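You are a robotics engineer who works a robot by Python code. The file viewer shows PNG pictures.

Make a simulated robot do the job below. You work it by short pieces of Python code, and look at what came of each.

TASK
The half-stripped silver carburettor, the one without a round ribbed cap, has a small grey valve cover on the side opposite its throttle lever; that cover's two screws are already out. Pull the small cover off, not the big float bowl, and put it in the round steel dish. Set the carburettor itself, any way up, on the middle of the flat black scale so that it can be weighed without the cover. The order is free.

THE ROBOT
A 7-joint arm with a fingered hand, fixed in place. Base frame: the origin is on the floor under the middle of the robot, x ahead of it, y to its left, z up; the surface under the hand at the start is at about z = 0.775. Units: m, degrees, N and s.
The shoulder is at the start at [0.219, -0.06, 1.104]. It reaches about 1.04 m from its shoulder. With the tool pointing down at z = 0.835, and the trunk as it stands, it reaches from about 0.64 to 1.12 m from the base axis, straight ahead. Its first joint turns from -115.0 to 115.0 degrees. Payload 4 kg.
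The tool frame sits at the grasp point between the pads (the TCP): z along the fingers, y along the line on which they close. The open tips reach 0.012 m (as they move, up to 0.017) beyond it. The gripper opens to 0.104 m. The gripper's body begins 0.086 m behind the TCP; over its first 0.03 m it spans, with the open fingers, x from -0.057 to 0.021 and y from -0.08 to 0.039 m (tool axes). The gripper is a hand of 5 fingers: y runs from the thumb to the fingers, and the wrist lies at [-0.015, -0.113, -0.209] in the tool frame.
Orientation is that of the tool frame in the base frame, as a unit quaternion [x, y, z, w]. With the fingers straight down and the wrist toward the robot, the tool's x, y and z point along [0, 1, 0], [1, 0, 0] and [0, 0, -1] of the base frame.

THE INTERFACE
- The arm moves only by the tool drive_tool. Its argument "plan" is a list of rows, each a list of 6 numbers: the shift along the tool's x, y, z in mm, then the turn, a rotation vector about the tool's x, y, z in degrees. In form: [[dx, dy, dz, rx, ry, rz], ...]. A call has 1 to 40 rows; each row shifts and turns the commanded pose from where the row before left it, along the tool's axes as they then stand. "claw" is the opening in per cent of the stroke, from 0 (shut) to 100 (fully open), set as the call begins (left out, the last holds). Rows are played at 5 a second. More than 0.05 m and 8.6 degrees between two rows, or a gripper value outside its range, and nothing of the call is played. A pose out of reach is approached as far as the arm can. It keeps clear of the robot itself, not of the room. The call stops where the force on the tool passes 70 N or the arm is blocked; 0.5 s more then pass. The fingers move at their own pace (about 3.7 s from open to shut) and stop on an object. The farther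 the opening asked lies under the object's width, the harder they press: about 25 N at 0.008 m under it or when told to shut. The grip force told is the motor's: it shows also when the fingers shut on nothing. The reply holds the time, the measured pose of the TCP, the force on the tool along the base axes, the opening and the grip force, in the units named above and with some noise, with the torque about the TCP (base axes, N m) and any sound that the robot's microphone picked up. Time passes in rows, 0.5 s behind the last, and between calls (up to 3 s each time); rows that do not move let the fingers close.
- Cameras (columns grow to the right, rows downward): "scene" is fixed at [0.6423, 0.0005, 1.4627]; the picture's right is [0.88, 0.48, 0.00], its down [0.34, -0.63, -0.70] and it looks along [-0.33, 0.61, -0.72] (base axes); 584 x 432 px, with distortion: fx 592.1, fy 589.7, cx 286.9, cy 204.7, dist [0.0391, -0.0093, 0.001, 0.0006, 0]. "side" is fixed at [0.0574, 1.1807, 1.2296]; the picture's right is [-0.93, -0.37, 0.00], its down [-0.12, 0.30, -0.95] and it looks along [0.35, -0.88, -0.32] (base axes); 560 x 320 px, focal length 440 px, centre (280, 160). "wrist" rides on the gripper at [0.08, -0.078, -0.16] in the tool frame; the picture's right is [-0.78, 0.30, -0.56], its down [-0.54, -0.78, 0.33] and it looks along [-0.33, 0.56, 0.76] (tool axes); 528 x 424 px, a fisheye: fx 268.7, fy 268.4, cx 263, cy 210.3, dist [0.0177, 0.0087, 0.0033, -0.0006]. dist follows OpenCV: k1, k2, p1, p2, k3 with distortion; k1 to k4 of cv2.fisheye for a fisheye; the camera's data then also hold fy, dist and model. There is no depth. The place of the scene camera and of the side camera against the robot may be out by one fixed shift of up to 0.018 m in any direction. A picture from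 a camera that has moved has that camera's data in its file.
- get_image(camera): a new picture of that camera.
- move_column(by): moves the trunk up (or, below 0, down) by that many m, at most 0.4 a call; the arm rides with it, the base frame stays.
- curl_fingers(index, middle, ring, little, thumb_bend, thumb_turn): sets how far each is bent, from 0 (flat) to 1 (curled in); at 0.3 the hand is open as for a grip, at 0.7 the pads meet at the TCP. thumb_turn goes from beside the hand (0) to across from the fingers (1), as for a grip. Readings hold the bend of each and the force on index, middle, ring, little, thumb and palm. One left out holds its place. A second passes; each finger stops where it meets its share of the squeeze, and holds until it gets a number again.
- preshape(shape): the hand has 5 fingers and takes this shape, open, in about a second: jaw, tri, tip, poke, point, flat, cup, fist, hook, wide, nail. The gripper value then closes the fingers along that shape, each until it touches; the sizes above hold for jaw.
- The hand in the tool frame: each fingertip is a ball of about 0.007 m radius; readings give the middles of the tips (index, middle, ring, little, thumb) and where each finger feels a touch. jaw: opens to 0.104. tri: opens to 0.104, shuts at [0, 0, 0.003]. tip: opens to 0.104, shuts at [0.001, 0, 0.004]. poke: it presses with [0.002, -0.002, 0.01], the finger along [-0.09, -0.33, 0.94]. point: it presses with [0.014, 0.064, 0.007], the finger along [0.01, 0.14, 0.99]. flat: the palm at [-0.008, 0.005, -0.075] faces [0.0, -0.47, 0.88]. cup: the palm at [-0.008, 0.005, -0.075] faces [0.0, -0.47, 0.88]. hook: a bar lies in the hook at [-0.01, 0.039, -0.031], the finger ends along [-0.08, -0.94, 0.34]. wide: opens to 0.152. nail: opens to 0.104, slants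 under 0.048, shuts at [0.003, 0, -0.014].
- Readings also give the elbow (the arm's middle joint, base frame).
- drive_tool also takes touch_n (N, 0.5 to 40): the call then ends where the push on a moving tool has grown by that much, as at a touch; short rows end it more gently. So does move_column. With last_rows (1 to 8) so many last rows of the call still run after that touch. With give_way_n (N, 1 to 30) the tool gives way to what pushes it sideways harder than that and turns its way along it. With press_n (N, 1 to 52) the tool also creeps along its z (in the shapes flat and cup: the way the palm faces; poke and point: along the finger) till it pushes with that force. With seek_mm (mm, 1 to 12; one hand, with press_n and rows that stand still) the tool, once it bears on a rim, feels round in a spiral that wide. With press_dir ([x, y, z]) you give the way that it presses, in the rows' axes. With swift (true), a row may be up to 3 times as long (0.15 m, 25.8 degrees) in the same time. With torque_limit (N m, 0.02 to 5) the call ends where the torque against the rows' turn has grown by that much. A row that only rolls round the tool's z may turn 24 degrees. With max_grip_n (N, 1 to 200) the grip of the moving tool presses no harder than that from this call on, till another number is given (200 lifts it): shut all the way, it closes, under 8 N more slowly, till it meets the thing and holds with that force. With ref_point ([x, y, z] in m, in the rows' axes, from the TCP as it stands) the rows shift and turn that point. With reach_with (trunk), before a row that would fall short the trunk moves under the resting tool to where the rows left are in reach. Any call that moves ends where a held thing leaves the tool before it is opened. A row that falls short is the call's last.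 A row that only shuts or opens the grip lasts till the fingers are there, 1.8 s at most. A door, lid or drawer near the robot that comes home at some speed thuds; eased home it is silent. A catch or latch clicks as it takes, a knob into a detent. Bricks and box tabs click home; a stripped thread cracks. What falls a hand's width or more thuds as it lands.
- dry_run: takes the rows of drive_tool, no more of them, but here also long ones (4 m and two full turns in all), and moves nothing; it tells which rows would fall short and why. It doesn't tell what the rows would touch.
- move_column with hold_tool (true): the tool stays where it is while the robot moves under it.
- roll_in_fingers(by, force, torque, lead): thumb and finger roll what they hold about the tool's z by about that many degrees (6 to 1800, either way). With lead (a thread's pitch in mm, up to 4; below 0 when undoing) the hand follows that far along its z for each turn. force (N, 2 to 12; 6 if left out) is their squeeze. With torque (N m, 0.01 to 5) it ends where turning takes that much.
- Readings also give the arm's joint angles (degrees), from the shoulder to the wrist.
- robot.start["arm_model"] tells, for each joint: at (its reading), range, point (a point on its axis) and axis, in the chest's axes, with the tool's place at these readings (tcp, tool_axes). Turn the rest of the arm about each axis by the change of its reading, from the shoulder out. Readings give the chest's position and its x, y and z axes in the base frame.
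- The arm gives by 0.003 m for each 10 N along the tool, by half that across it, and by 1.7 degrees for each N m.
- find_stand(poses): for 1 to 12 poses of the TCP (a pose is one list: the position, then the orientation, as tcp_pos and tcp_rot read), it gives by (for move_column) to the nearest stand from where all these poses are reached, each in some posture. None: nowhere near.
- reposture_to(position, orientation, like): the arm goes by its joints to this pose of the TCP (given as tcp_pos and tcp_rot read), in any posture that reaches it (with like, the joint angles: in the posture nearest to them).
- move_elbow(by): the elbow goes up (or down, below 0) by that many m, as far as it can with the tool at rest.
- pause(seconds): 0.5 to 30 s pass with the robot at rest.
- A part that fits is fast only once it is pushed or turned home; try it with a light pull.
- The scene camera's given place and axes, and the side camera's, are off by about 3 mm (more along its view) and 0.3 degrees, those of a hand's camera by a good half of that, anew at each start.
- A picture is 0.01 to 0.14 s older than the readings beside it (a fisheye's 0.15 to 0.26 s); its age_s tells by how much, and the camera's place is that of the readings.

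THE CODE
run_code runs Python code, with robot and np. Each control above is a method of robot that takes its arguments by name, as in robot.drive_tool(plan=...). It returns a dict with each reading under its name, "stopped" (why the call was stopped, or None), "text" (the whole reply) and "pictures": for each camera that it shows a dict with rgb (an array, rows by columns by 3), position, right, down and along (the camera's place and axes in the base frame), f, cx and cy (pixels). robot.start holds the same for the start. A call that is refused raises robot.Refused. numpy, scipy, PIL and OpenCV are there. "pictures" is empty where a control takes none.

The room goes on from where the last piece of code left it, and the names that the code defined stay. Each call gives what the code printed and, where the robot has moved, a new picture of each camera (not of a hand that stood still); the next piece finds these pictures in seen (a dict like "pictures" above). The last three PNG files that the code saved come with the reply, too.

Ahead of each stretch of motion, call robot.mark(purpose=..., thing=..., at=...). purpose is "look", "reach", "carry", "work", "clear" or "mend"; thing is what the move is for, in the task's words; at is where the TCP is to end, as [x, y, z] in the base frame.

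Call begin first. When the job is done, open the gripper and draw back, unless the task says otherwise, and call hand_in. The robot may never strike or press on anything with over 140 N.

Request:
begin()

```text
The code runs in /workdir/runs/start0.
time_s: 0.0
tcp_pos: [0.0305, 0.6145, 1.0292]
tcp_rot: [0.707, 0.707, -0.001, 0.0]
force: [-0.5, 0.7, 0.0]
ft_torque: [0.03, 0.01, 0.04]
grip_width: 0.1038
grasp_force: 0.1
shape: jaw
bend: [0.3, 0.3, 0.3, 0.3, 0.3, 0.97]
finger forces: [0.1, 0.1, 0.0, 0.0, 0.0, 0.0]
fingertips: [[0.0057, 0.058, 0.0025], [-0.0115, 0.059, 0.0039], [-0.0283, 0.0593, -0.0004], [-0.043, 0.0566, -0.0188], [-0.0007, -0.059, 0.0024]]
joint angles: [-92.7, 61.0, 52.5, 58.9, 109.5, -105.3, -44.2]
elbow: [0.1694, 0.3219, 1.2881]
trunk travel left (down, up): [-0.639, 0.271]
chest position: [0.2194, 0.001, 1.1047]
chest axes: [[1.0, 0.0004, -0.0003], [-0.0004, 1.0, -0.0011], [0.0003, 0.0011, 1.0]]
at 0 s; pictures: scene, wrist, side
```

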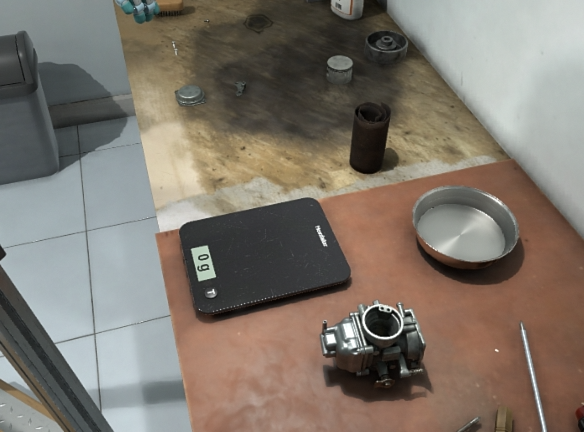

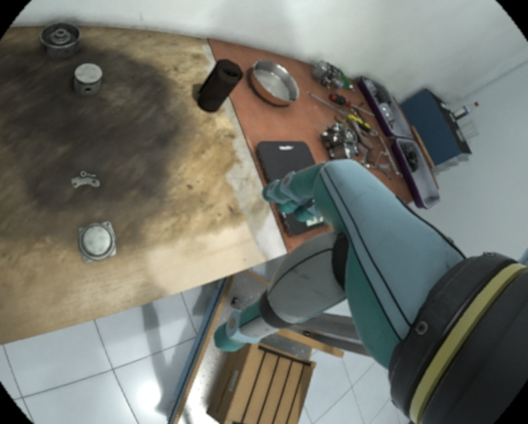

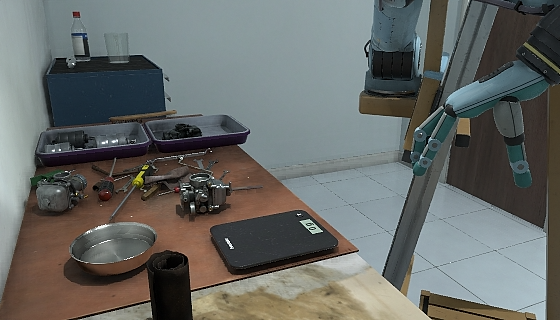

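```python
import numpy as np, cv2
from PIL import Image
from scipy.spatial.transform import Rotation as R
print(robot.start.keys())
P=robot.start['pictures']
for k,v in P.items():
    print(k,{a:(b if a!='rgb' else b.shape) for a,b in v.items()})
print(robot.start['arm_model'])
def crop(pic,box,s,name):
    im=Image.fromarray(np.asarray(pic['rgb']).astype(np.uint8)).crop(box)
    im=im.resize((im.width*s,im.height*s),Image.BICUBIC); im.save(name)
crop(P['scene'],(300,280,450,410),7,'a.png')
crop(P['side'],(160,155,250,235),11,'b.png')
crop(P['wrist'],(240,40,440,240),5,'c.png')
```

```text
dict_keys(['stopped', 'text', 'time_s', 'tcp_pos', 'tcp_rot', 'force', 'ft_torque', 'grip_width', 'grasp_force', 'shape', 'bend', 'finger forces', 'fingertips', 'joint angles', 'elbow', 'trunk travel left (down, up)', 'chest position', 'chest axes', 'pictures', 'arm_model'])
scene {'position': array([6.4230e-01, 5.0000e-04, 1.4627e+00]), 'right': array([0.8797, 0.4754, 0.    ]), 'down': array([ 0.3404, -0.6299, -0.6981]), 'along': array([-0.3319,  0.6141, -0.716 ]), 'f': 592.1, 'cx': 286.9, 'cy': 204.7, 'fy': 589.7, 'dist': array([ 0.0391, -0.0093,  0.001 ,  0.0006,  0.    ]), 'model': 'radial', 'age_s': 0.027, 'rgb': (432, 584, 3)}
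wrist {'position': array([-0.0462,  0.6939,  1.1895]), 'right': array([ 0.2978, -0.7756,  0.5566]), 'down': array([-0.7762, -0.5362, -0.3318]), 'along': array([ 0.5557, -0.3332, -0.7617]), 'f': 268.7, 'cx': 263.0, 'cy': 210.3, 'fy': 268.4, 'dist': array([ 0.0177,  0.0087,  0.0033, -0.0006]), 'model': 'fisheye', 'age_s': 0.216, 'rgb': (424, 528, 3)}
side {'position': array([0.0574, 1.1807, 1.2296]), 'right': array([-0.9294, -0.369 ,  0.    ]), 'down': array([-0.1186,  0.2989, -0.9469]), 'along': array([ 0.3494, -0.8801, -0.3215]), 'f': 439.6, 'cx': 280.0, 'cy': 160.0, 'age_s': 0.044, 'rgb': (320, 560, 3)}
{'at': [-92.69, 61.01, 52.51, 58.91, 109.46, -105.3, -44.16], 'range': [[-112.0, 112.0], [-18.0, 155.0], [-147.0, 147.0], [2.0, 147.0], [-164.0, 164.0], [-115.0, 115.0], [-172.0, 172.0]], 'point': [[-0.0003, -0.0611, -0.0996], [-0.0004, -0.0612, 0.0004], [-0.0056, 0.0499, 0.0621], [-0.0501, 0.3194, 0.1849], [-0.1205, 0.4249, 0.1879], [-0.3024, 0.5967, 0.1355], [-0.2603, 0.5967, 0.0796]], 'axis': [[0.0003, 0.0011, -1.0], [-0.9989, -0.0469, -0.0004], [-0.0412, 0.8732, 0.4856], [-0.5901, -0.4134, 0.6934], [-0.7117, 0.6719, -0.2051], [0.5559, 0.7172, 0.4203], [0.6021, 0.0012, -0.7984]], 'slides': [False, False, False, False, False, False, False], 'tcp': [-0.1889, 0.612, -0.0737], 'tool_axes': [[-0.0005, 1.0, 0.0012], [1.0, 0.0005, 0.0004], [0.0004, 0.0012, -1.0]]}
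at 0 s; pictures: a.png, b.png, c.png
```

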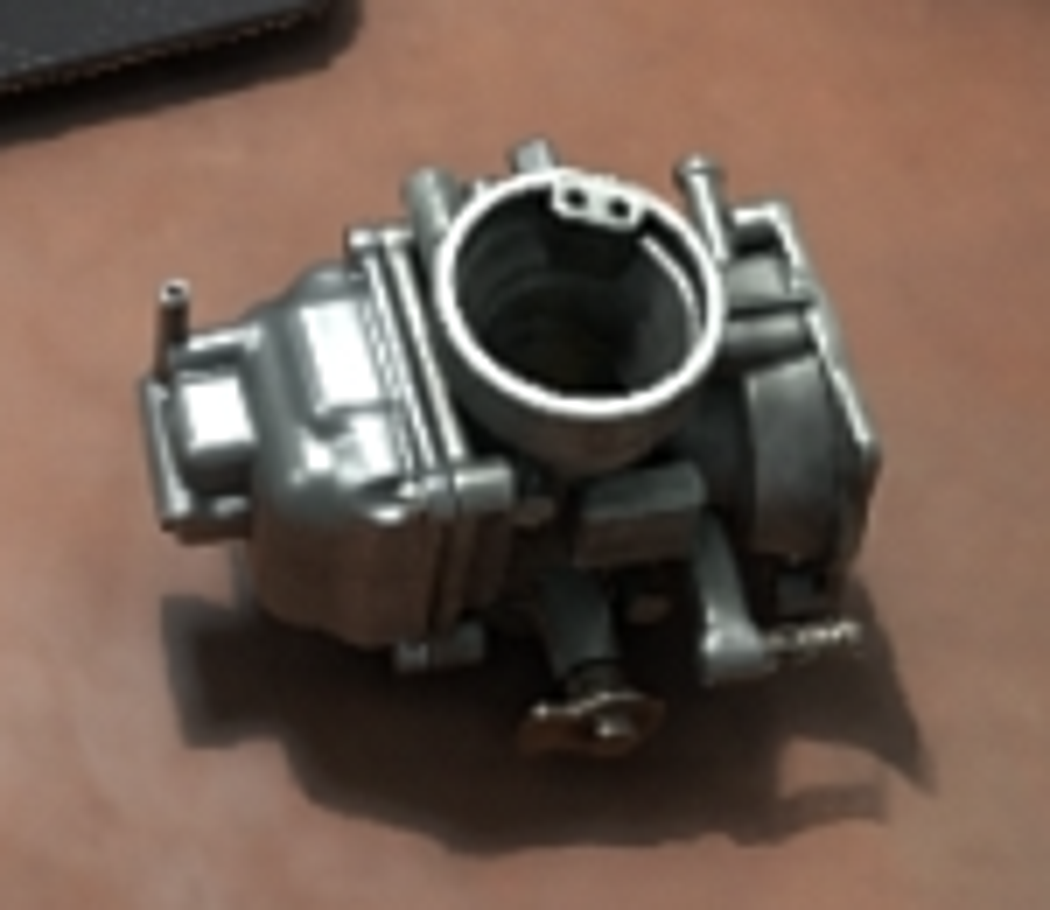

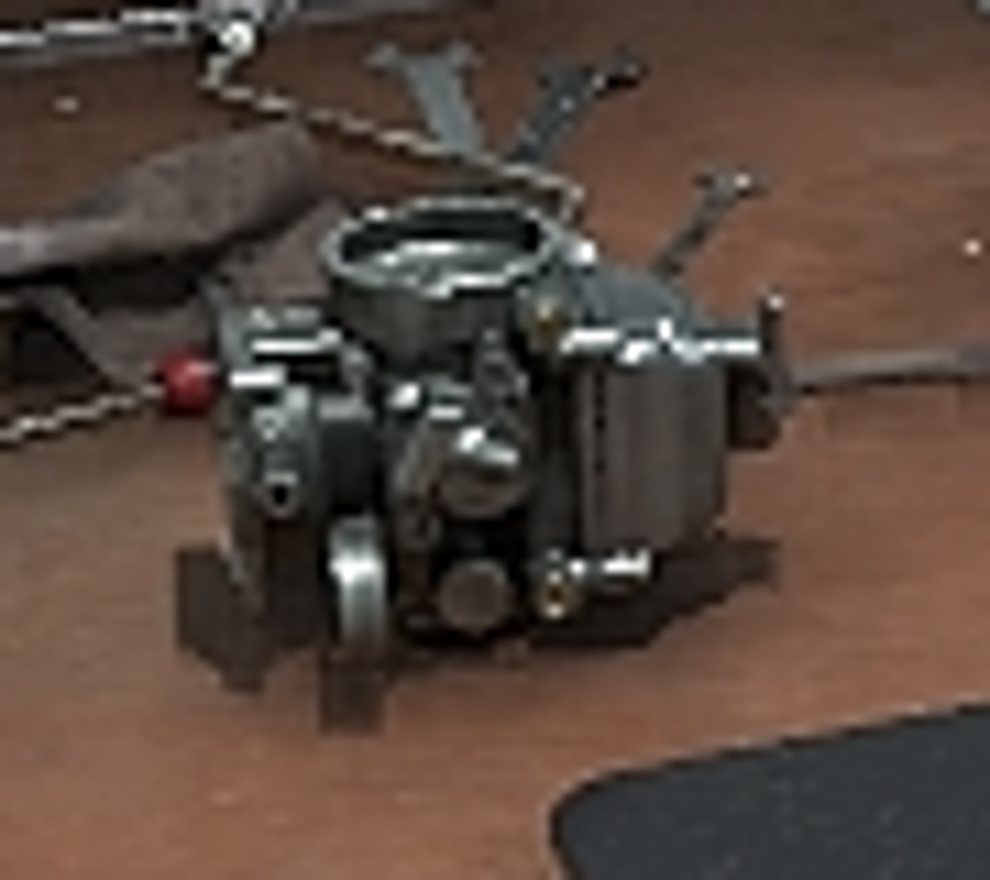

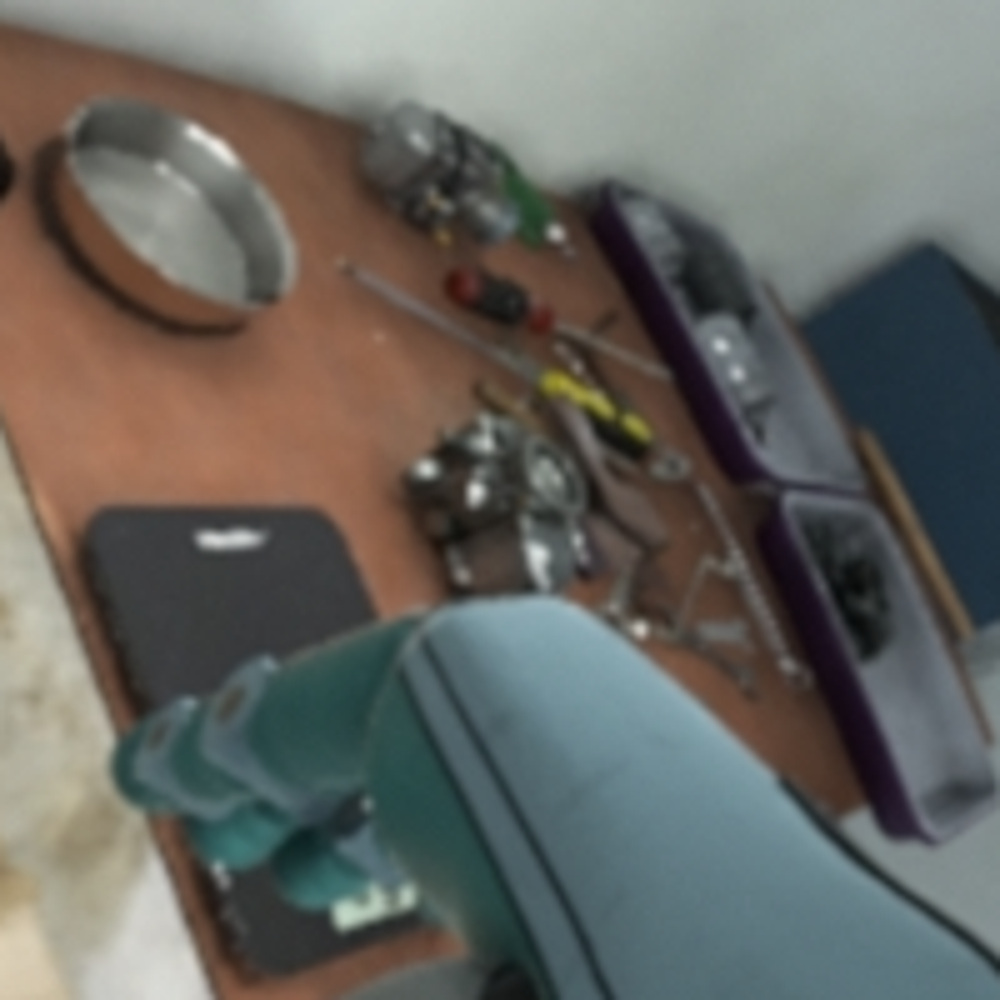

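```python
def ray(pic,uv):
    uv=np.array(uv,float).reshape(-1,1,2)
    K=np.array([[pic['f'],0,pic['cx']],[0,pic.get('fy',pic['f']),pic['cy']],[0,0,1.]])
    m=pic.get('model')
    if m=='fisheye': n=cv2.fisheye.undistortPoints(uv,K,np.array(pic['dist'],float))
    elif m: n=cv2.undistortPoints(uv,K,np.array(pic['dist'],float))
    else: n=cv2.undistortPoints(uv,K,None)
    n=n.reshape(-1,2)
    d=n[:,:1]*pic['right']+n[:,1:]*pic['down']+pic['along']
    d/=np.linalg.norm(d,axis=1)[:,None]
    return np.array(pic['position']),d.squeeze()
def proj(pic,X):
    X=np.array(X,float).reshape(-1,3)-pic['position']
    C=np.stack([X@pic['right'],X@pic['down'],X@pic['along']],1)
    K=np.array([[pic['f'],0,pic['cx']],[0,pic.get('fy',pic['f']),pic['cy']],[0,0,1.]])
    m=pic.get('model')
    if m=='fisheye': u,_=cv2.fisheye.projectPoints(C.reshape(-1,1,3),np.zeros(3),np.zeros(3),K,np.array(pic['dist'],float))
    else: u,_=cv2.projectPoints(C.reshape(-1,1,3),np.zeros(3),np.zeros(3),K,np.array(pic['dist'],float) if m else None)
    return u.reshape(-1,2).squeeze()
def onz(pic,uv,z):
    o,d=ray(pic,uv); d=np.atleast_2d(d); return (o+d*((z-o[2])/d[:,2])[:,None]).squeeze()
def tri(*obs):
    A=np.zeros((3,3));b=np.zeros(3);rs=[]
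    for pic,uv in obs:
        o,d=ray(pic,uv);M=np.eye(3)-np.outer(d,d);A+=M;b+=M@o;rs.append((o,M))
    X=np.linalg.solve(A,b)
    return X.round(4),[round(float(np.linalg.norm(M@(X-o))),4) for o,M in rs]
def grab(cam,n=8):
    ims=[]
    for i in range(n):
        r=robot.get_image(camera=cam);p=r['pictures'][cam];ims.append(np.asarray(p['rgb']).astype(float))
    p=dict(p);p['rgb']=np.mean(ims,0);return p
def crop(pic,box,s,name,gamma=1.0,grid=0,pts=None):
    a=np.asarray(pic['rgb']).astype(np.float32)[box[1]:box[3],box[0]:box[2]]
    a=cv2.resize(a,None,fx=s,fy=s,interpolation=cv2.INTER_LANCZOS4)
    a=(255*(np.clip(a,0,255)/255)**gamma).astype(np.uint8).copy()
    if grid:
        for x in range(-(-box[0]//grid)*grid,box[2],grid):
            X=int((x-box[0]+.5)*s);cv2.line(a,(X,0),(X,8),(255,255,0),1);cv2.putText(a,str(x),(X-12,20),0,.4,(255,255,0),1)
            for y in range(-(-box[1]//grid)*grid,box[3],grid):
                cv2.circle(a,(X,int((y-box[1]+.5)*s)),1,(255,255,0),-1)
        for y in range(-(-box[1]//grid)*grid,box[3],grid):
            Y=int((y-box[1]+.5)*s);cv2.putText(a,str(y),(2,Y+4),0,.4,(255,255,0),1)
    if pts is not None:
        for u in np.atleast_2d(proj(pic,pts)):
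            cv2.circle(a,(int((u[0]-box[0]+.5)*s),int((u[1]-box[1]+.5)*s)),2,(255,0,255),-1)
    Image.fromarray(a).save(name)
def cp(box,s,x,y): return (box[0]+x/s-.5,box[1]+y/s-.5)
S0=grab('scene');D0=grab('side');W0=grab('wrist')
np.set_printoptions(precision=4,suppress=True)
ba=(300,280,450,410);bb=(160,155,250,235);bc=(240,40,440,240)
print('bore top',tri((S0,cp(ba,7,580,292)),(D0,cp(bb,11,445,243))),tri((S0,cp(ba,7,580,292)),(D0,cp(bb,11,445,243)),(W0,cp(bc,5,555,482))))
print('drain tip',tri((S0,cp(ba,7,175,292)),(D0,cp(bb,11,770,302))))
print('logo',tri((S0,(321,236)),(D0,(229,243))),tri((S0,(321,236)),(D0,(229,243)),(W0,cp(bc,5,230,540))))
print('logo',tri((S0,(321,236)),(W0,cp(bc,5,230,540))),tri((D0,(229,243)),(W0,cp(bc,5,230,540))))
print('disp',tri((S0,(203,263)),(D0,(311,226))))
print('piston',tri((S0,(339.5,62)),(W0,(88,73))))
print('cap',tri((S0,(190,91)),(W0,(97,240))))
crop(S0,(0,0,584,432),2,'a.png')
crop(D0,(170,165,240,230),15,'b.png',0.6,5)
crop(D0,(0,100,400,320),3,'c.png',0.8)
```

```text
bore top (array([0.5603, 0.3907, 0.8776]), [0.0032, 0.0032]) (array([0.5587, 0.3923, 0.8737]), [0.0019, 0.0063, 0.0051])
drain tip (array([0.499 , 0.3663, 0.8651]), [0.0035, 0.0035])
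logo (array([0.4175, 0.5276, 0.8119]), [0.0031, 0.0031]) (array([0.4162, 0.5295, 0.8099]), [0.0027, 0.0046, 0.0029])
logo (array([0.4137, 0.5302, 0.8077]), [0.0008, 0.0008]) (array([0.4183, 0.5295, 0.8092]), [0.0036, 0.0036])
disp (array([0.2948, 0.4029, 0.8121]), [0.0029, 0.0029])
piston (array([0.251 , 0.9371, 0.8253]), [0.0029, 0.0029])
cap (array([0.0328, 0.7409, 0.8078]), [0.0002, 0.0002])
at 0 s; pictures: a.png, b.png, c.png
```

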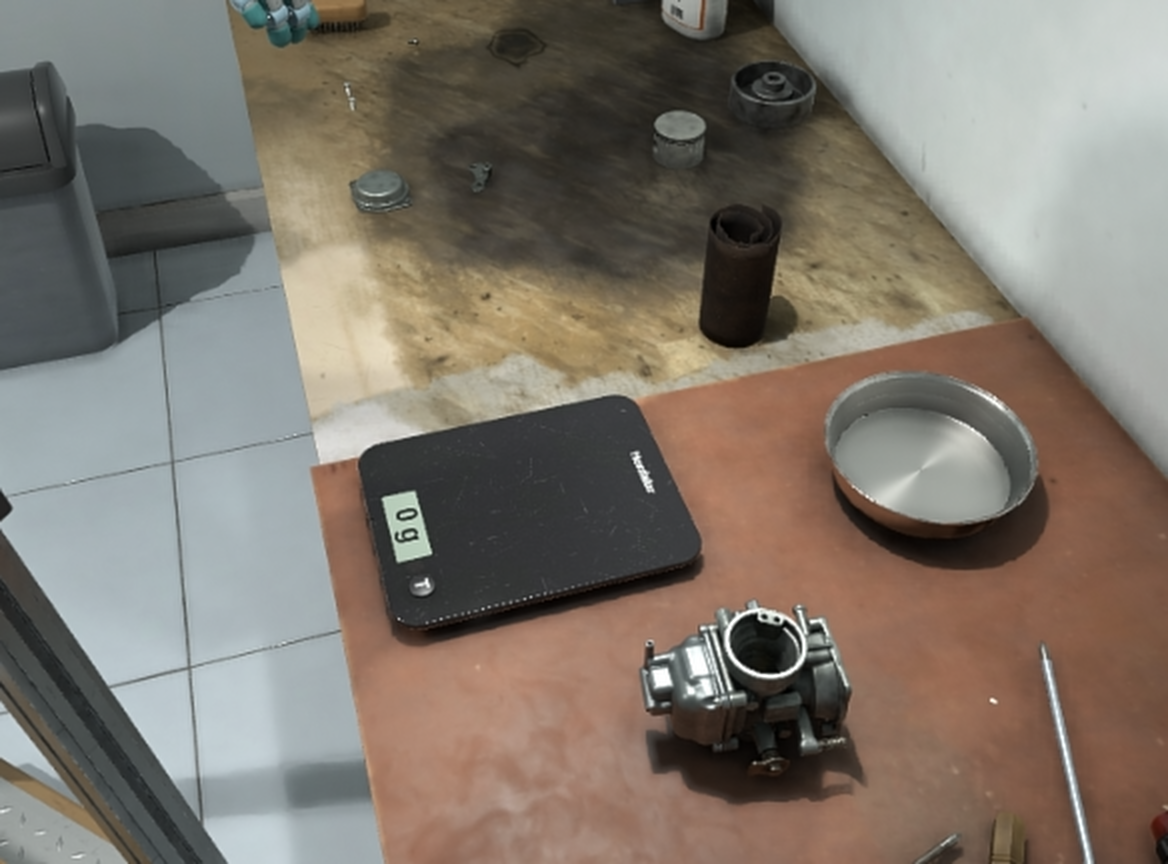

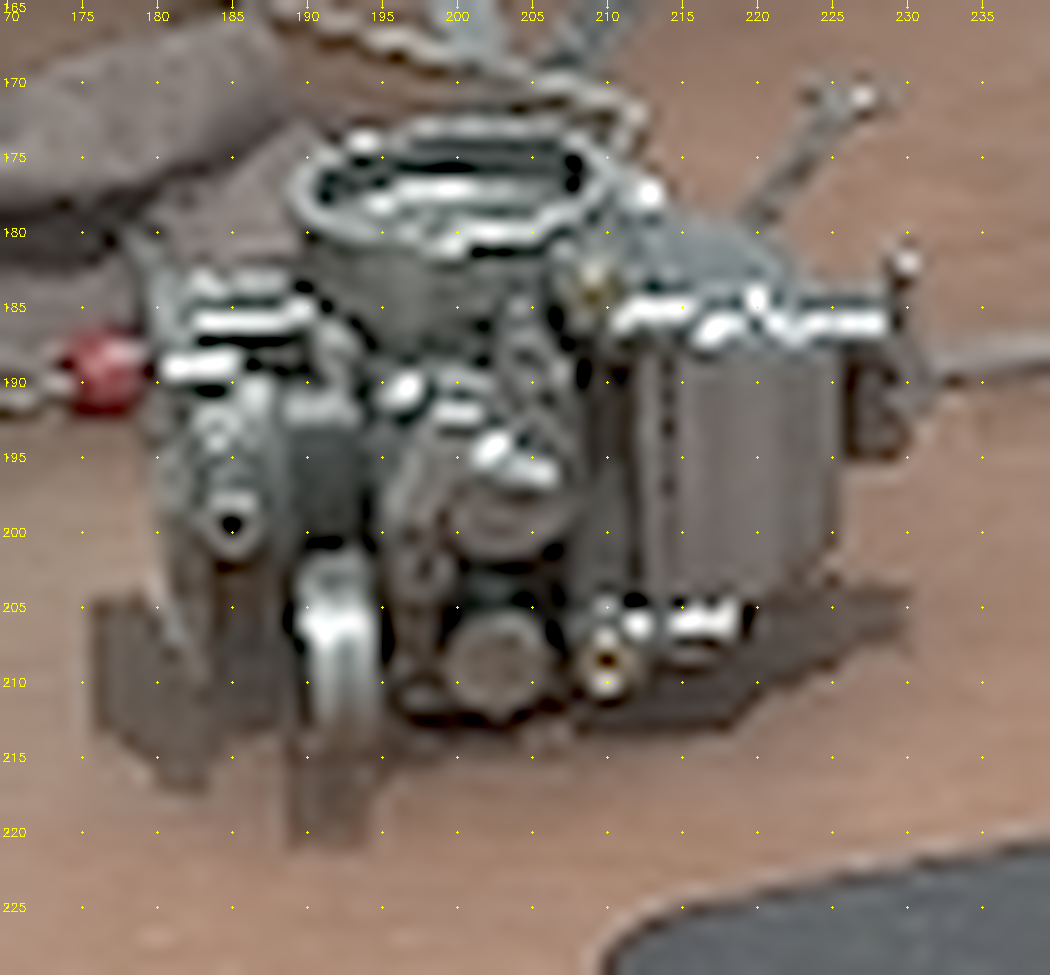

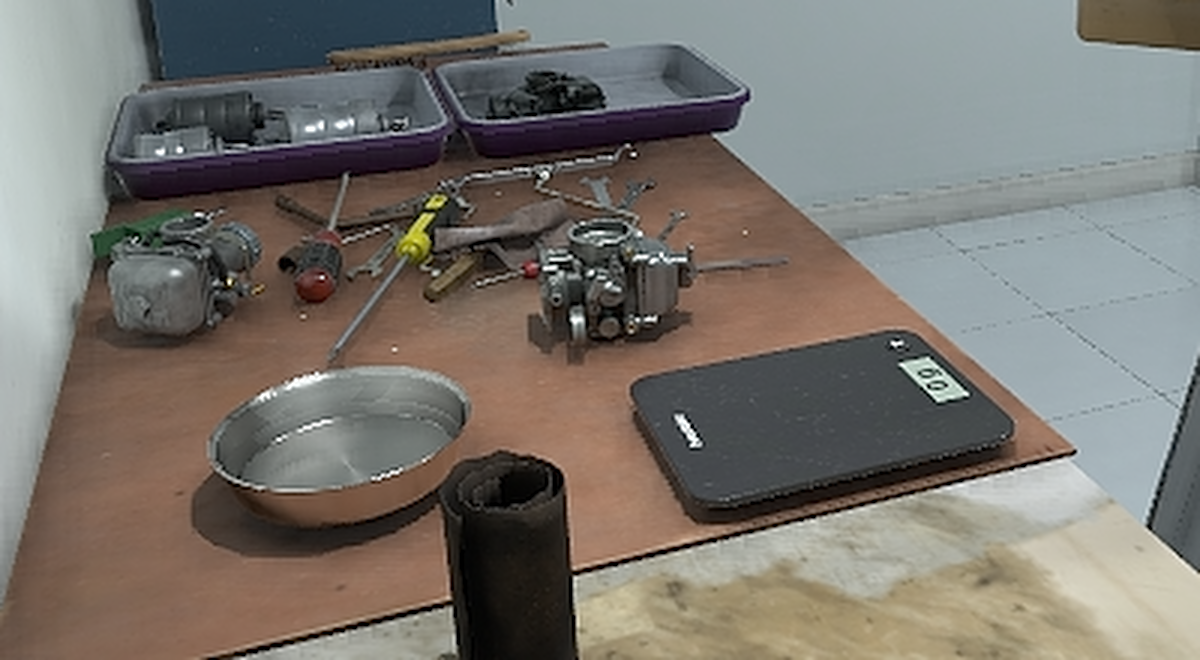

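```python
st=robot.start
def tipsw(r):
    return np.array(r['tcp_pos'])+R.from_quat(r['tcp_rot']).apply(np.array(r['fingertips']))
T=tipsw(st);print(T)
crop(D0,(395,90,560,200),6,'a.png',0.8,10,T)
crop(S0,(100,0,190,50),10,'b.png',0.8,10,T)
crop(W0,(0,0,528,424),2,'c.png',0.9,0,T)
print('mat corner',tri((S0,(155.3,233)),(D0,(358.5,250.6))))
print('mat corner far',tri((S0,(514,159)),(W0,(207,38))))
```

```text
[[ 0.0885  0.6202  1.0266]
 [ 0.0895  0.603   1.0252]
 [ 0.0898  0.5862  1.0296]
 [ 0.0871  0.5715  1.048 ]
 [-0.0285  0.6138  1.0269]]
mat corner (array([0.1893, 0.4289, 0.7924]), [0.0035, 0.0035])
mat corner far (array([0.6182, 0.8564, 0.7879]), [0.0027, 0.0027])
at 0 s; pictures: a.png, b.png, c.png
```

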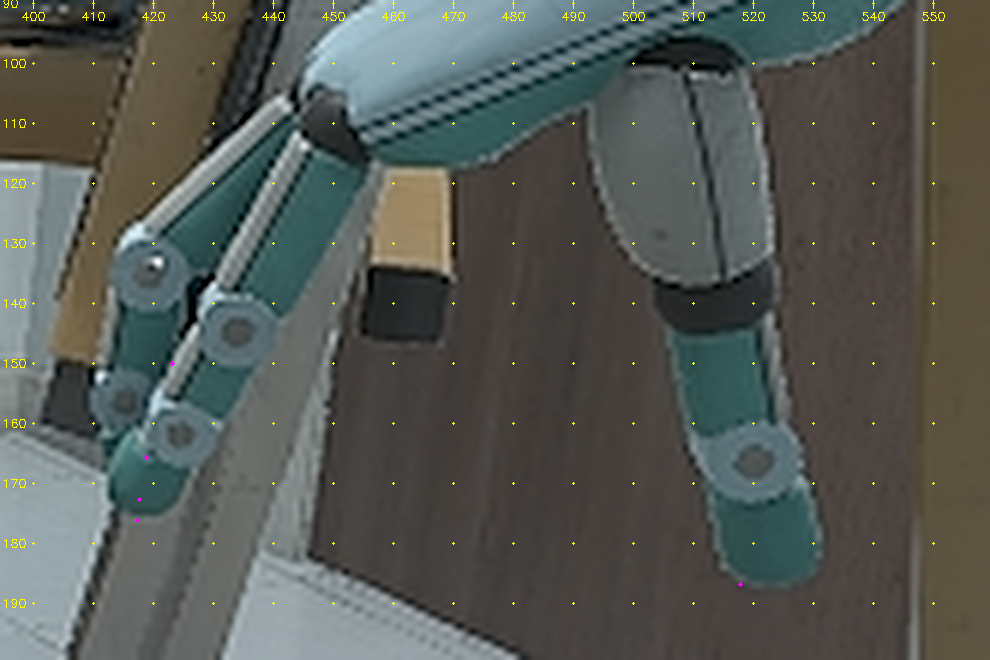

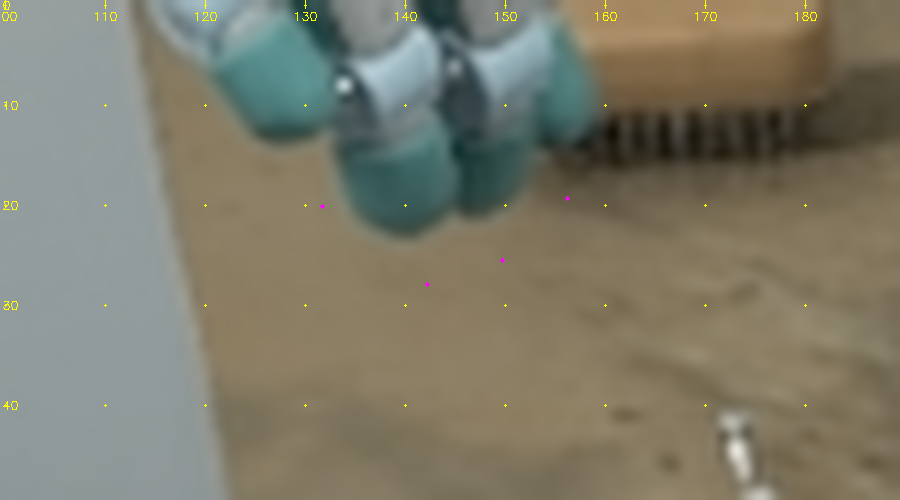

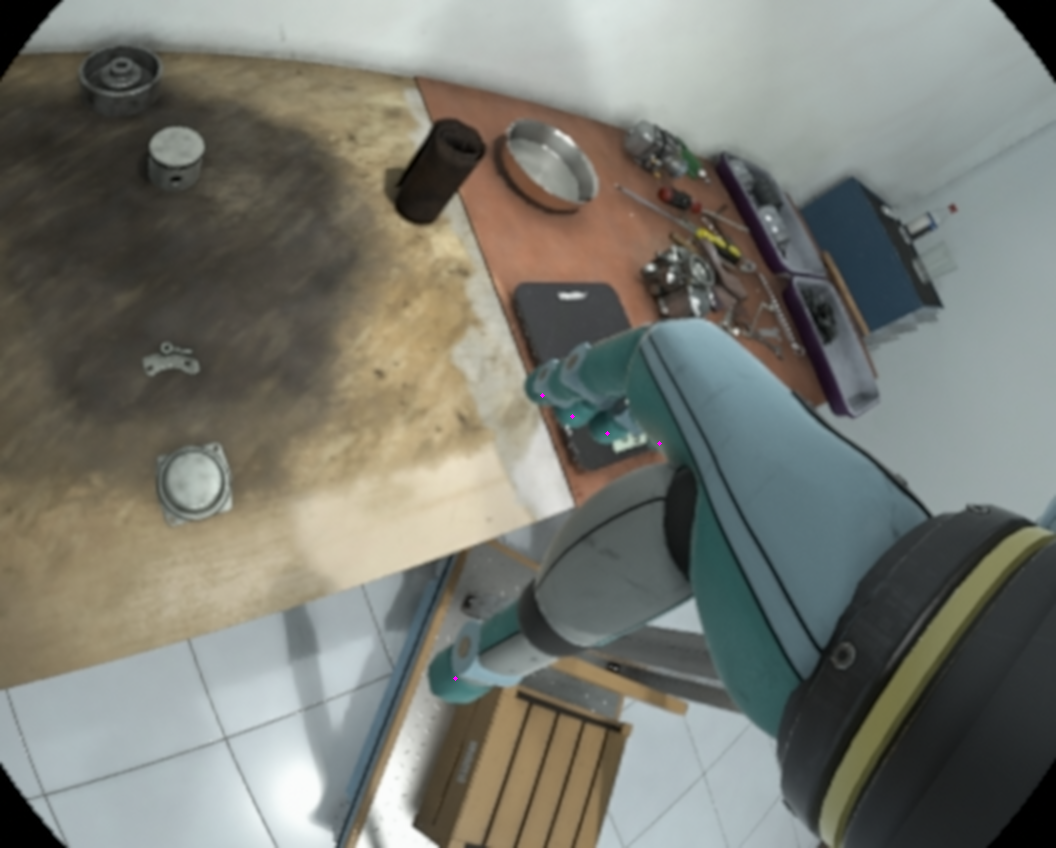

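```python
from scipy.optimize import least_squares
def adj(pic,dp,dr):
    p=dict(pic);Q=R.from_rotvec(dr);p['position']=np.array(pic['position'])+dp
    for k in('right','down','along'):p[k]=Q.apply(pic[k])
    return p
known=[('S',T[0],(153.5,8.5)),('S',T[1],(147,15.5)),('S',T[2],(139.5,17)),('S',T[3],(127.8,8.3)),('D',T[0],(418.5,169.7)),('D',T[4],(521.5,180))]
feats={'bore':{'S':cp(ba,7,580,292),'D':cp(bb,11,445,243),'W':cp(bc,5,555,482)},
'drain':{'S':cp(ba,7,175,292),'D':cp(bb,11,770,302)},
'logo':{'S':(320.7,235.7),'D':(228.7,243.2),'W':cp(bc,5,230,540)},
'disp':{'S':(203,263),'D':(311.3,226.3)},
'tare':{'S':(210.7,292.7),'D':(298.5,214)},
'mat1':{'S':(155.3,233),'D':(358.5,250.6),'W':(288,253)},
'mat2':{'S':(514,159),'W':(207,38)},
'piston':{'S':(339.5,62.3),'W':(88,73)},
'cap':{'S':(189.5,91.5),'W':(96,240.5)},
'speck':{'S':(496.7,350),'D':(131,216),'W':cp(bc,5,380,336)},
'sd':{'S':(521.3,322),'D':(109.5,220.7),'W':cp(bc,5,338,263)},
}
names=list(feats)
base={'S':S0,'D':D0,'W':W0}
X0=np.array([tri(*[(base[k],v) for k,v in feats[n].items()])[0] for n in names])
def cams(x): return {'S':adj(S0,x[:3]+x[3:6],x[6:9]),'D':adj(D0,x[:3]+x[9:12],x[12:15]),'W':adj(W0,x[15:18],x[18:21])}
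def res(x):
    c=cams(x);r=[x[:3]/.01,x[3:6]/.003,x[6:9]/.004,x[9:12]/.003,x[12:15]/.004,x[15:18]/.0017,x[18:21]/.003]
    for k,X,uv in known:r.append((proj(c[k],X)-uv)/1.0)
    for i,n in enumerate(names):
        for k,uv in feats[n].items():r.append((proj(c[k],x[21+3*i:24+3*i])-uv)/.6)
    return np.concatenate(r)
sol=least_squares(res,np.r_[np.zeros(21),X0.ravel()]);x=sol.x;print(x[:21].reshape(-1,3),sol.cost)
for i,n in enumerate(names):print(n,x[21+3*i:24+3*i])
cal=x[:21].copy()
def fixS(p):return adj(p,cal[:3]+cal[3:6],cal[6:9])
def fixD(p):return adj(p,cal[:3]+cal[9:12],cal[12:15])
S=fixS(S0);D=fixD(D0)
print('nipple',tri((S,cp(ba,7,530,150)),(D,(205.5,196))))
print('tube',tri((S,cp(ba,7,697,167)),(D,(185,199.3))))
print('brass',tri((S,cp(ba,7,420,180)),(D,(209,183.5))))
for z in(.85,):
    a=onz(S,cp(ba,7,390,240),z);b=onz(S,cp(ba,7,458,458),z);print(a,b,np.degrees(np.arctan2(*(a-b)[1::-1])))
def ortho(pic,c,z,half,name,n=900,gamma=.8,step=.01):
    g=np.linspace(-half,half,n);X,Y=np.meshgrid(c[0]+g,c[1]-g)
    u=proj(pic,np.stack([X.ravel(),Y.ravel(),np.full(n*n,z)],1)).reshape(n,n,2).astype(np.float32)
    a=cv2.remap(np.asarray(pic['rgb']).astype(np.float32),u[...,0],u[...,1],cv2.INTER_CUBIC)
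    a=(255*(np.clip(a,0,255)/255)**gamma).astype(np.uint8).copy()
    for xx in np.arange(np.ceil((c[0]-half)/step)*step,c[0]+half,step):
        px=int((xx-c[0]+half)/2/half*n);cv2.putText(a,'%.2f'%xx,(px-14,12),0,.4,(255,255,0),1)
        for yy in np.arange(np.ceil((c[1]-half)/step)*step,c[1]+half,step):
            py=int((c[1]+half-yy)/2/half*n);cv2.circle(a,(px,py),1,(255,255,0),-1);cv2.putText(a,'%.2f'%yy,(2,py+4),0,.4,(255,255,0),1)
    Image.fromarray(a).save(name)
ortho(S,(.45,.5),.797,.35,'a.png',step=.05)
ortho(S,(.555,.39),.85,.08,'b.png')
crop(S,(315,290,435,400),9,'c.png',.65,10)
```

```text
[[ 0.0034 -0.0045 -0.0116]
 [ 0.0014  0.0012 -0.0011]
 [ 0.0018 -0.0038  0.0016]
 [-0.0011 -0.0016  0.0001]
 [-0.      0.0006 -0.0012]
 [-0.0023 -0.001   0.0008]
 [-0.0021  0.0017 -0.0034]] 13.016429583375961
bore [0.564  0.3855 0.866 ]
drain [0.5028 0.3615 0.8536]
logo [0.4212 0.5233 0.8001]
disp [0.2984 0.3989 0.7995]
tare [0.3383 0.3599 0.803 ]
mat1 [0.194  0.4252 0.7806]
mat2 [0.6251 0.8536 0.7801]
piston [0.2566 0.9394 0.8121]
cap [0.033  0.7423 0.7879]
speck [0.6946 0.4708 0.7839]
sd [0.7109 0.5201 0.7931]
nipple (array([0.5364, 0.4231, 0.8396]), [0.0061, 0.0061])
tube (array([0.5684, 0.4422, 0.8336]), [0.0005, 0.0005])
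brass (array([0.5321, 0.3988, 0.8594]), [0.0014, 0.0014])
[0.5295 0.3906 0.85  ] [0.5564 0.3572 0.85  ] 128.7525200535447
at 0 s; pictures: a.png, b.png, c.png
```

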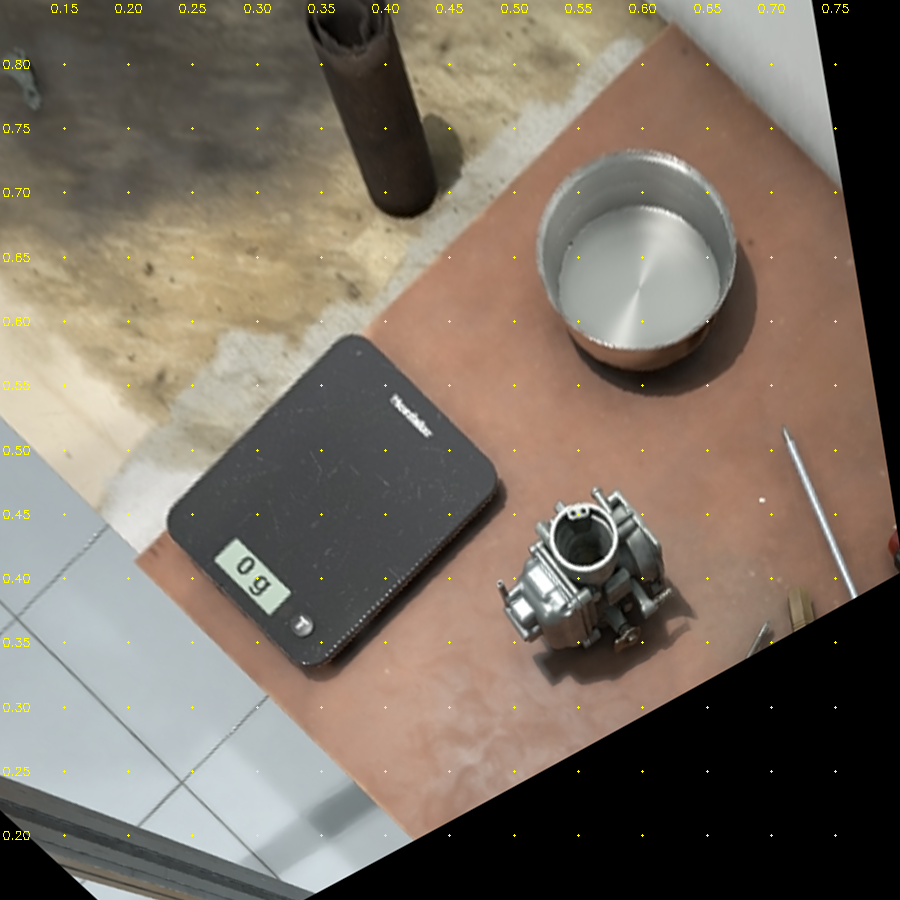

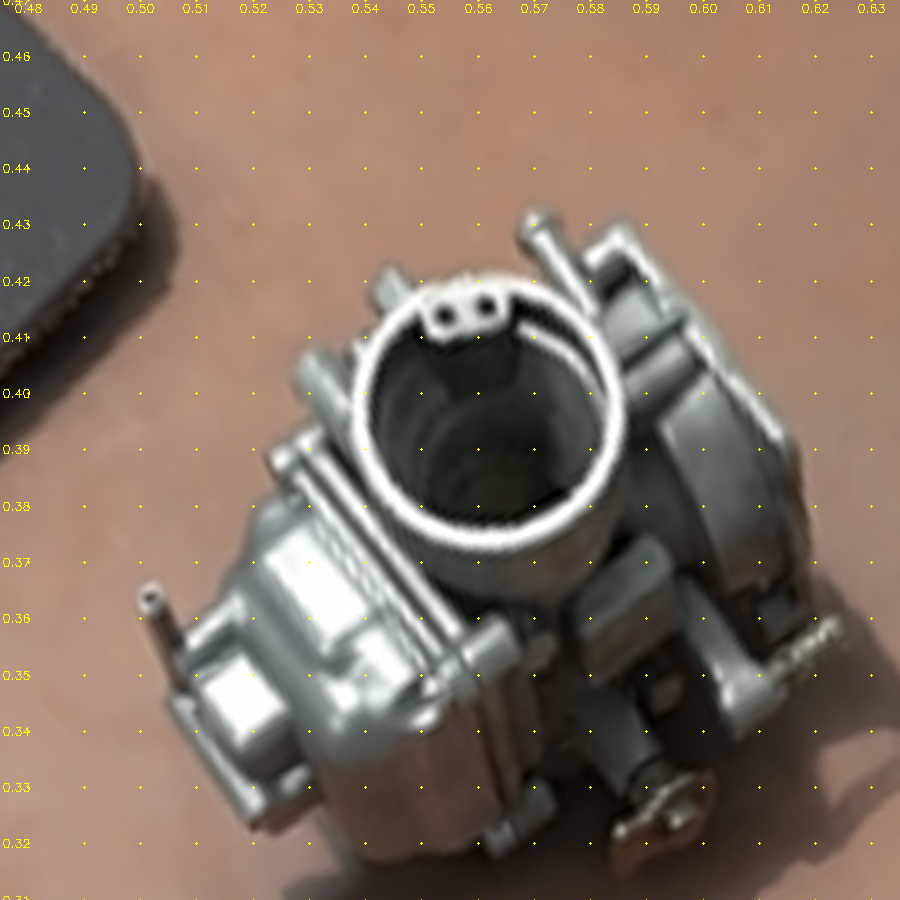

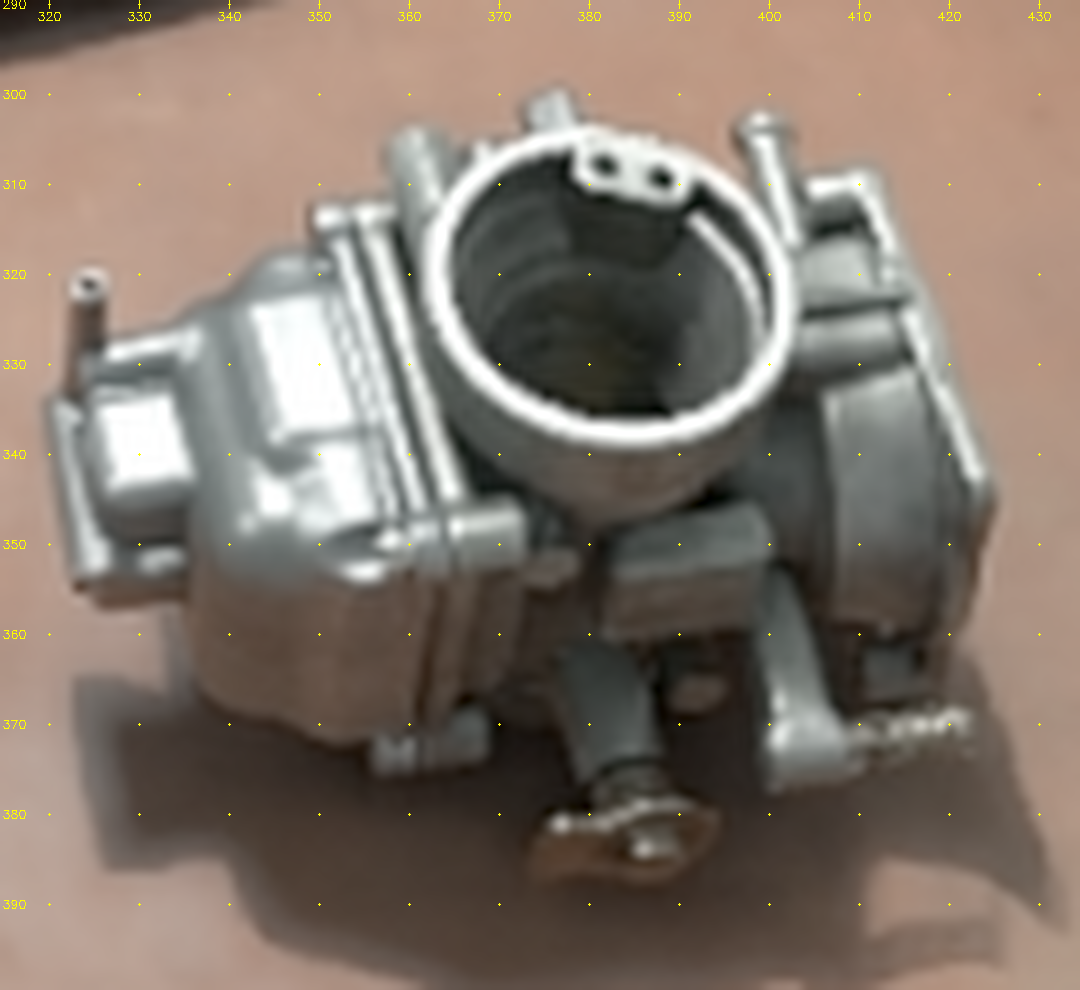

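```python
from scipy.spatial.transform import Slerp
AM=robot.start['arm_model']
def fk(q,chest=None):
    chest=np.array(st['chest position']) if chest is None else chest
    Rm=np.eye(3);t=np.zeros(3);pts=[]
    for i in range(7):
        p=np.array(AM['point'][i]);a=np.array(AM['axis'][i]);pts.append(Rm@p+t+chest)
        Q=R.from_rotvec(a/np.linalg.norm(a)*np.radians(q[i]-AM['at'][i])).as_matrix()
        t=t+Rm@(p-Q@p);Rm=Rm@Q
    return Rm@np.array(AM['tcp'])+t+chest,R.from_matrix(Rm@np.array(AM['tool_axes']).T),np.array(pts)
def pose(r): return np.array(r['tcp_pos']),R.from_quat(r['tcp_rot'])
def rows_from(poses):
    out=[]
    for (p0,R0),(p1,R1) in zip(poses[:-1],poses[1:]):
        out.append([float(v) for v in np.r_[R0.inv().apply(p1-p0)*1000,np.degrees((R0.inv()*R1).as_rotvec())]])
    return out
def path(start,ways,step=.03,ang=6.,ease=True,smooth=0):
    W=[start]+[(np.array(p,float),r) for p,r in ways]
    L=[max(np.linalg.norm(b[0]-a[0])/step,np.degrees((a[1].inv()*b[1]).magnitude())/ang,1e-6) for a,b in zip(W[:-1],W[1:])]
    s=np.r_[0,np.cumsum(L)];n=max(1,int(np.ceil(s[-1]*(1.25 if ease else 1))))
    if ease and n>3:
        t=(np.arange(n)+.5)/n;v=np.minimum(1,np.minimum(t,1-t)/.2+.1);u=np.r_[0,np.cumsum(v)]/v.sum()*s[-1]
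    else:u=np.linspace(0,s[-1],n+1)
    u=np.clip(u,0,s[-1])
    Pp=np.stack([np.interp(u,s,[w[0][k] for w in W]) for k in range(3)],1)
    for _ in range(smooth):Pp[1:-1]=.25*Pp[:-2]+.5*Pp[1:-1]+.25*Pp[2:]
    Rs=Slerp(s,R.concatenate([w[1] for w in W]))(u)
    return [(Pp[i],Rs[i]) for i in range(n+1)]
UP=np.array([0,0,1.])
def nvec(az):a=np.radians(az);return np.array([np.cos(a),np.sin(a),0]),np.array([np.sin(a),-np.cos(a),0])
def ori(az,tilt,roll):
    n,e=nvec(az);a=np.radians(tilt);z=-n*np.cos(a)-UP*np.sin(a);y=e;x=np.cross(y,z)
    return R.from_matrix(np.stack([x,y,z],1))*R.from_euler('z',-roll,degrees=True)
cov=np.array([.54,.42,.83])
for tilt,roll in[(45,0),(35,15),(25,30),(20,45),(45,180),(45,155),(30,155),(60,180)]:
    Rg=ori(125,tilt,roll)
    pre=cov-Rg.apply([0,0,.1])
    rr=robot.dry_run(plan=rows_from([pose(st),(pre,Rg),(cov,Rg),(cov+.04*nvec(125)[0],Rg)]))
    print(tilt,roll,'y',Rg.apply([0,1,0]),'cam',cov+Rg.apply([.08,-.078,-.16]),'wrist',cov+Rg.apply([-.015,-.113,-.209]),rr['text'])
crop(D,(330,0,560,320),3,'a.png',.7)
```

```text
45 0 y [ 0.8192  0.5736 -0.    ] cam [0.3788 0.5143 0.8866] wrist [0.3688 0.4676 0.9884] every row is in reach
fingertips at the last pose, as now bent (base frame): [[0.564, 0.487, 0.824], [0.572, 0.477, 0.836], [0.577, 0.469, 0.851], [0.574, 0.471, 0.875], [0.47, 0.417, 0.829]]
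35 15 y [ 0.7061  0.6756 -0.212 ] cam [0.3674 0.4991 0.875 ] wrist [0.37   0.4793 0.9857] every row is in reach
fingertips at the last pose, as now bent (base frame): [[0.557, 0.491, 0.812], [0.567, 0.486, 0.825], [0.574, 0.483, 0.84], [0.571, 0.49, 0.864], [0.477, 0.411, 0.842]]
25 30 y [ 0.5882  0.6698 -0.4532] cam [0.3614 0.4876 0.8702] wrist [0.3742 0.4993 0.9813] every row is in reach
fingertips at the last pose, as now bent (base frame): [[0.549, 0.489, 0.798], [0.561, 0.488, 0.811], [0.569, 0.491, 0.826], [0.568, 0.504, 0.847], [0.484, 0.411, 0.856]]
20 45 y [ 0.4405  0.6037 -0.6645] cam [0.362  0.4795 0.8834] wrist [0.3883 0.5158 0.9865] every row is in reach
fingertips at the last pose, as now bent (base frame): [[0.54, 0.483, 0.787], [0.553, 0.487, 0.797], [0.563, 0.493, 0.81], [0.563, 0.51, 0.828], [0.492, 0.415, 0.869]]
45 180 y [-0.8192 -0.5736 -0.    ] cam [0.5714 0.5111 0.9997] wrist [0.5417 0.6146 0.9672] would fall short: row 1 (row 1: joint 5, 6 at its end (1 is at the shoulder); short by 0.13 m and 39.0 degrees; another posture of the arm reaches the last pose; with reach_with the robot looks for a place from which the rows are in reach)
fingertips at the last pose, as now bent (base frame): [[0.474, 0.413, 0.833], [0.466, 0.422, 0.82], [0.458, 0.434, 0.811], [0.446, 0.455, 0.814], [0.567, 0.485, 0.829]]
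45 155 y [-0.9138 -0.275  -0.2988] cam [0.5481 0.4727 1.0177] wrist [0.5582 0.5836 1.0019] every row is in reach
fingertips at the last pose, as now bent (base frame): [[0.466, 0.43, 0.815], [0.465, 0.442, 0.803], [0.463, 0.457, 0.795], [0.457, 0.48, 0.799], [0.572, 0.467, 0.847]]
30 155 y [-0.8636 -0.3467 -0.366 ] cam [0.521  0.5115 1.0013] wrist [0.5351 0.6167 0.9641] would fall short: row 1 (row 1: joint 5, 6 at its end (1 is at the shoulder); short by 0.165 m and 57.0 degrees; another posture of the arm reaches the last pose; with reach_with the robot looks for a place from which the rows are in reach)
fingertips at the last pose, as now bent (base frame): [[0.468, 0.426, 0.813], [0.469, 0.435, 0.798], [0.469, 0.449, 0.787], [0.462, 0.472, 0.785], [0.569, 0.471, 0.851]]
60 180 y [-0.8192 -0.5736 -0.    ] cam [0.5977 0.4735 1.0086] wrist [0.5652 0.5811 1.0035] every row is in reach
fingertips at the last pose, as now bent (base frame): [[0.474, 0.413, 0.831], [0.465, 0.424, 0.822], [0.455, 0.438, 0.817], [0.444, 0.457, 0.826], [0.566, 0.485, 0.829]]
at 0 s; pictures: scene, wrist, side, a.png
```

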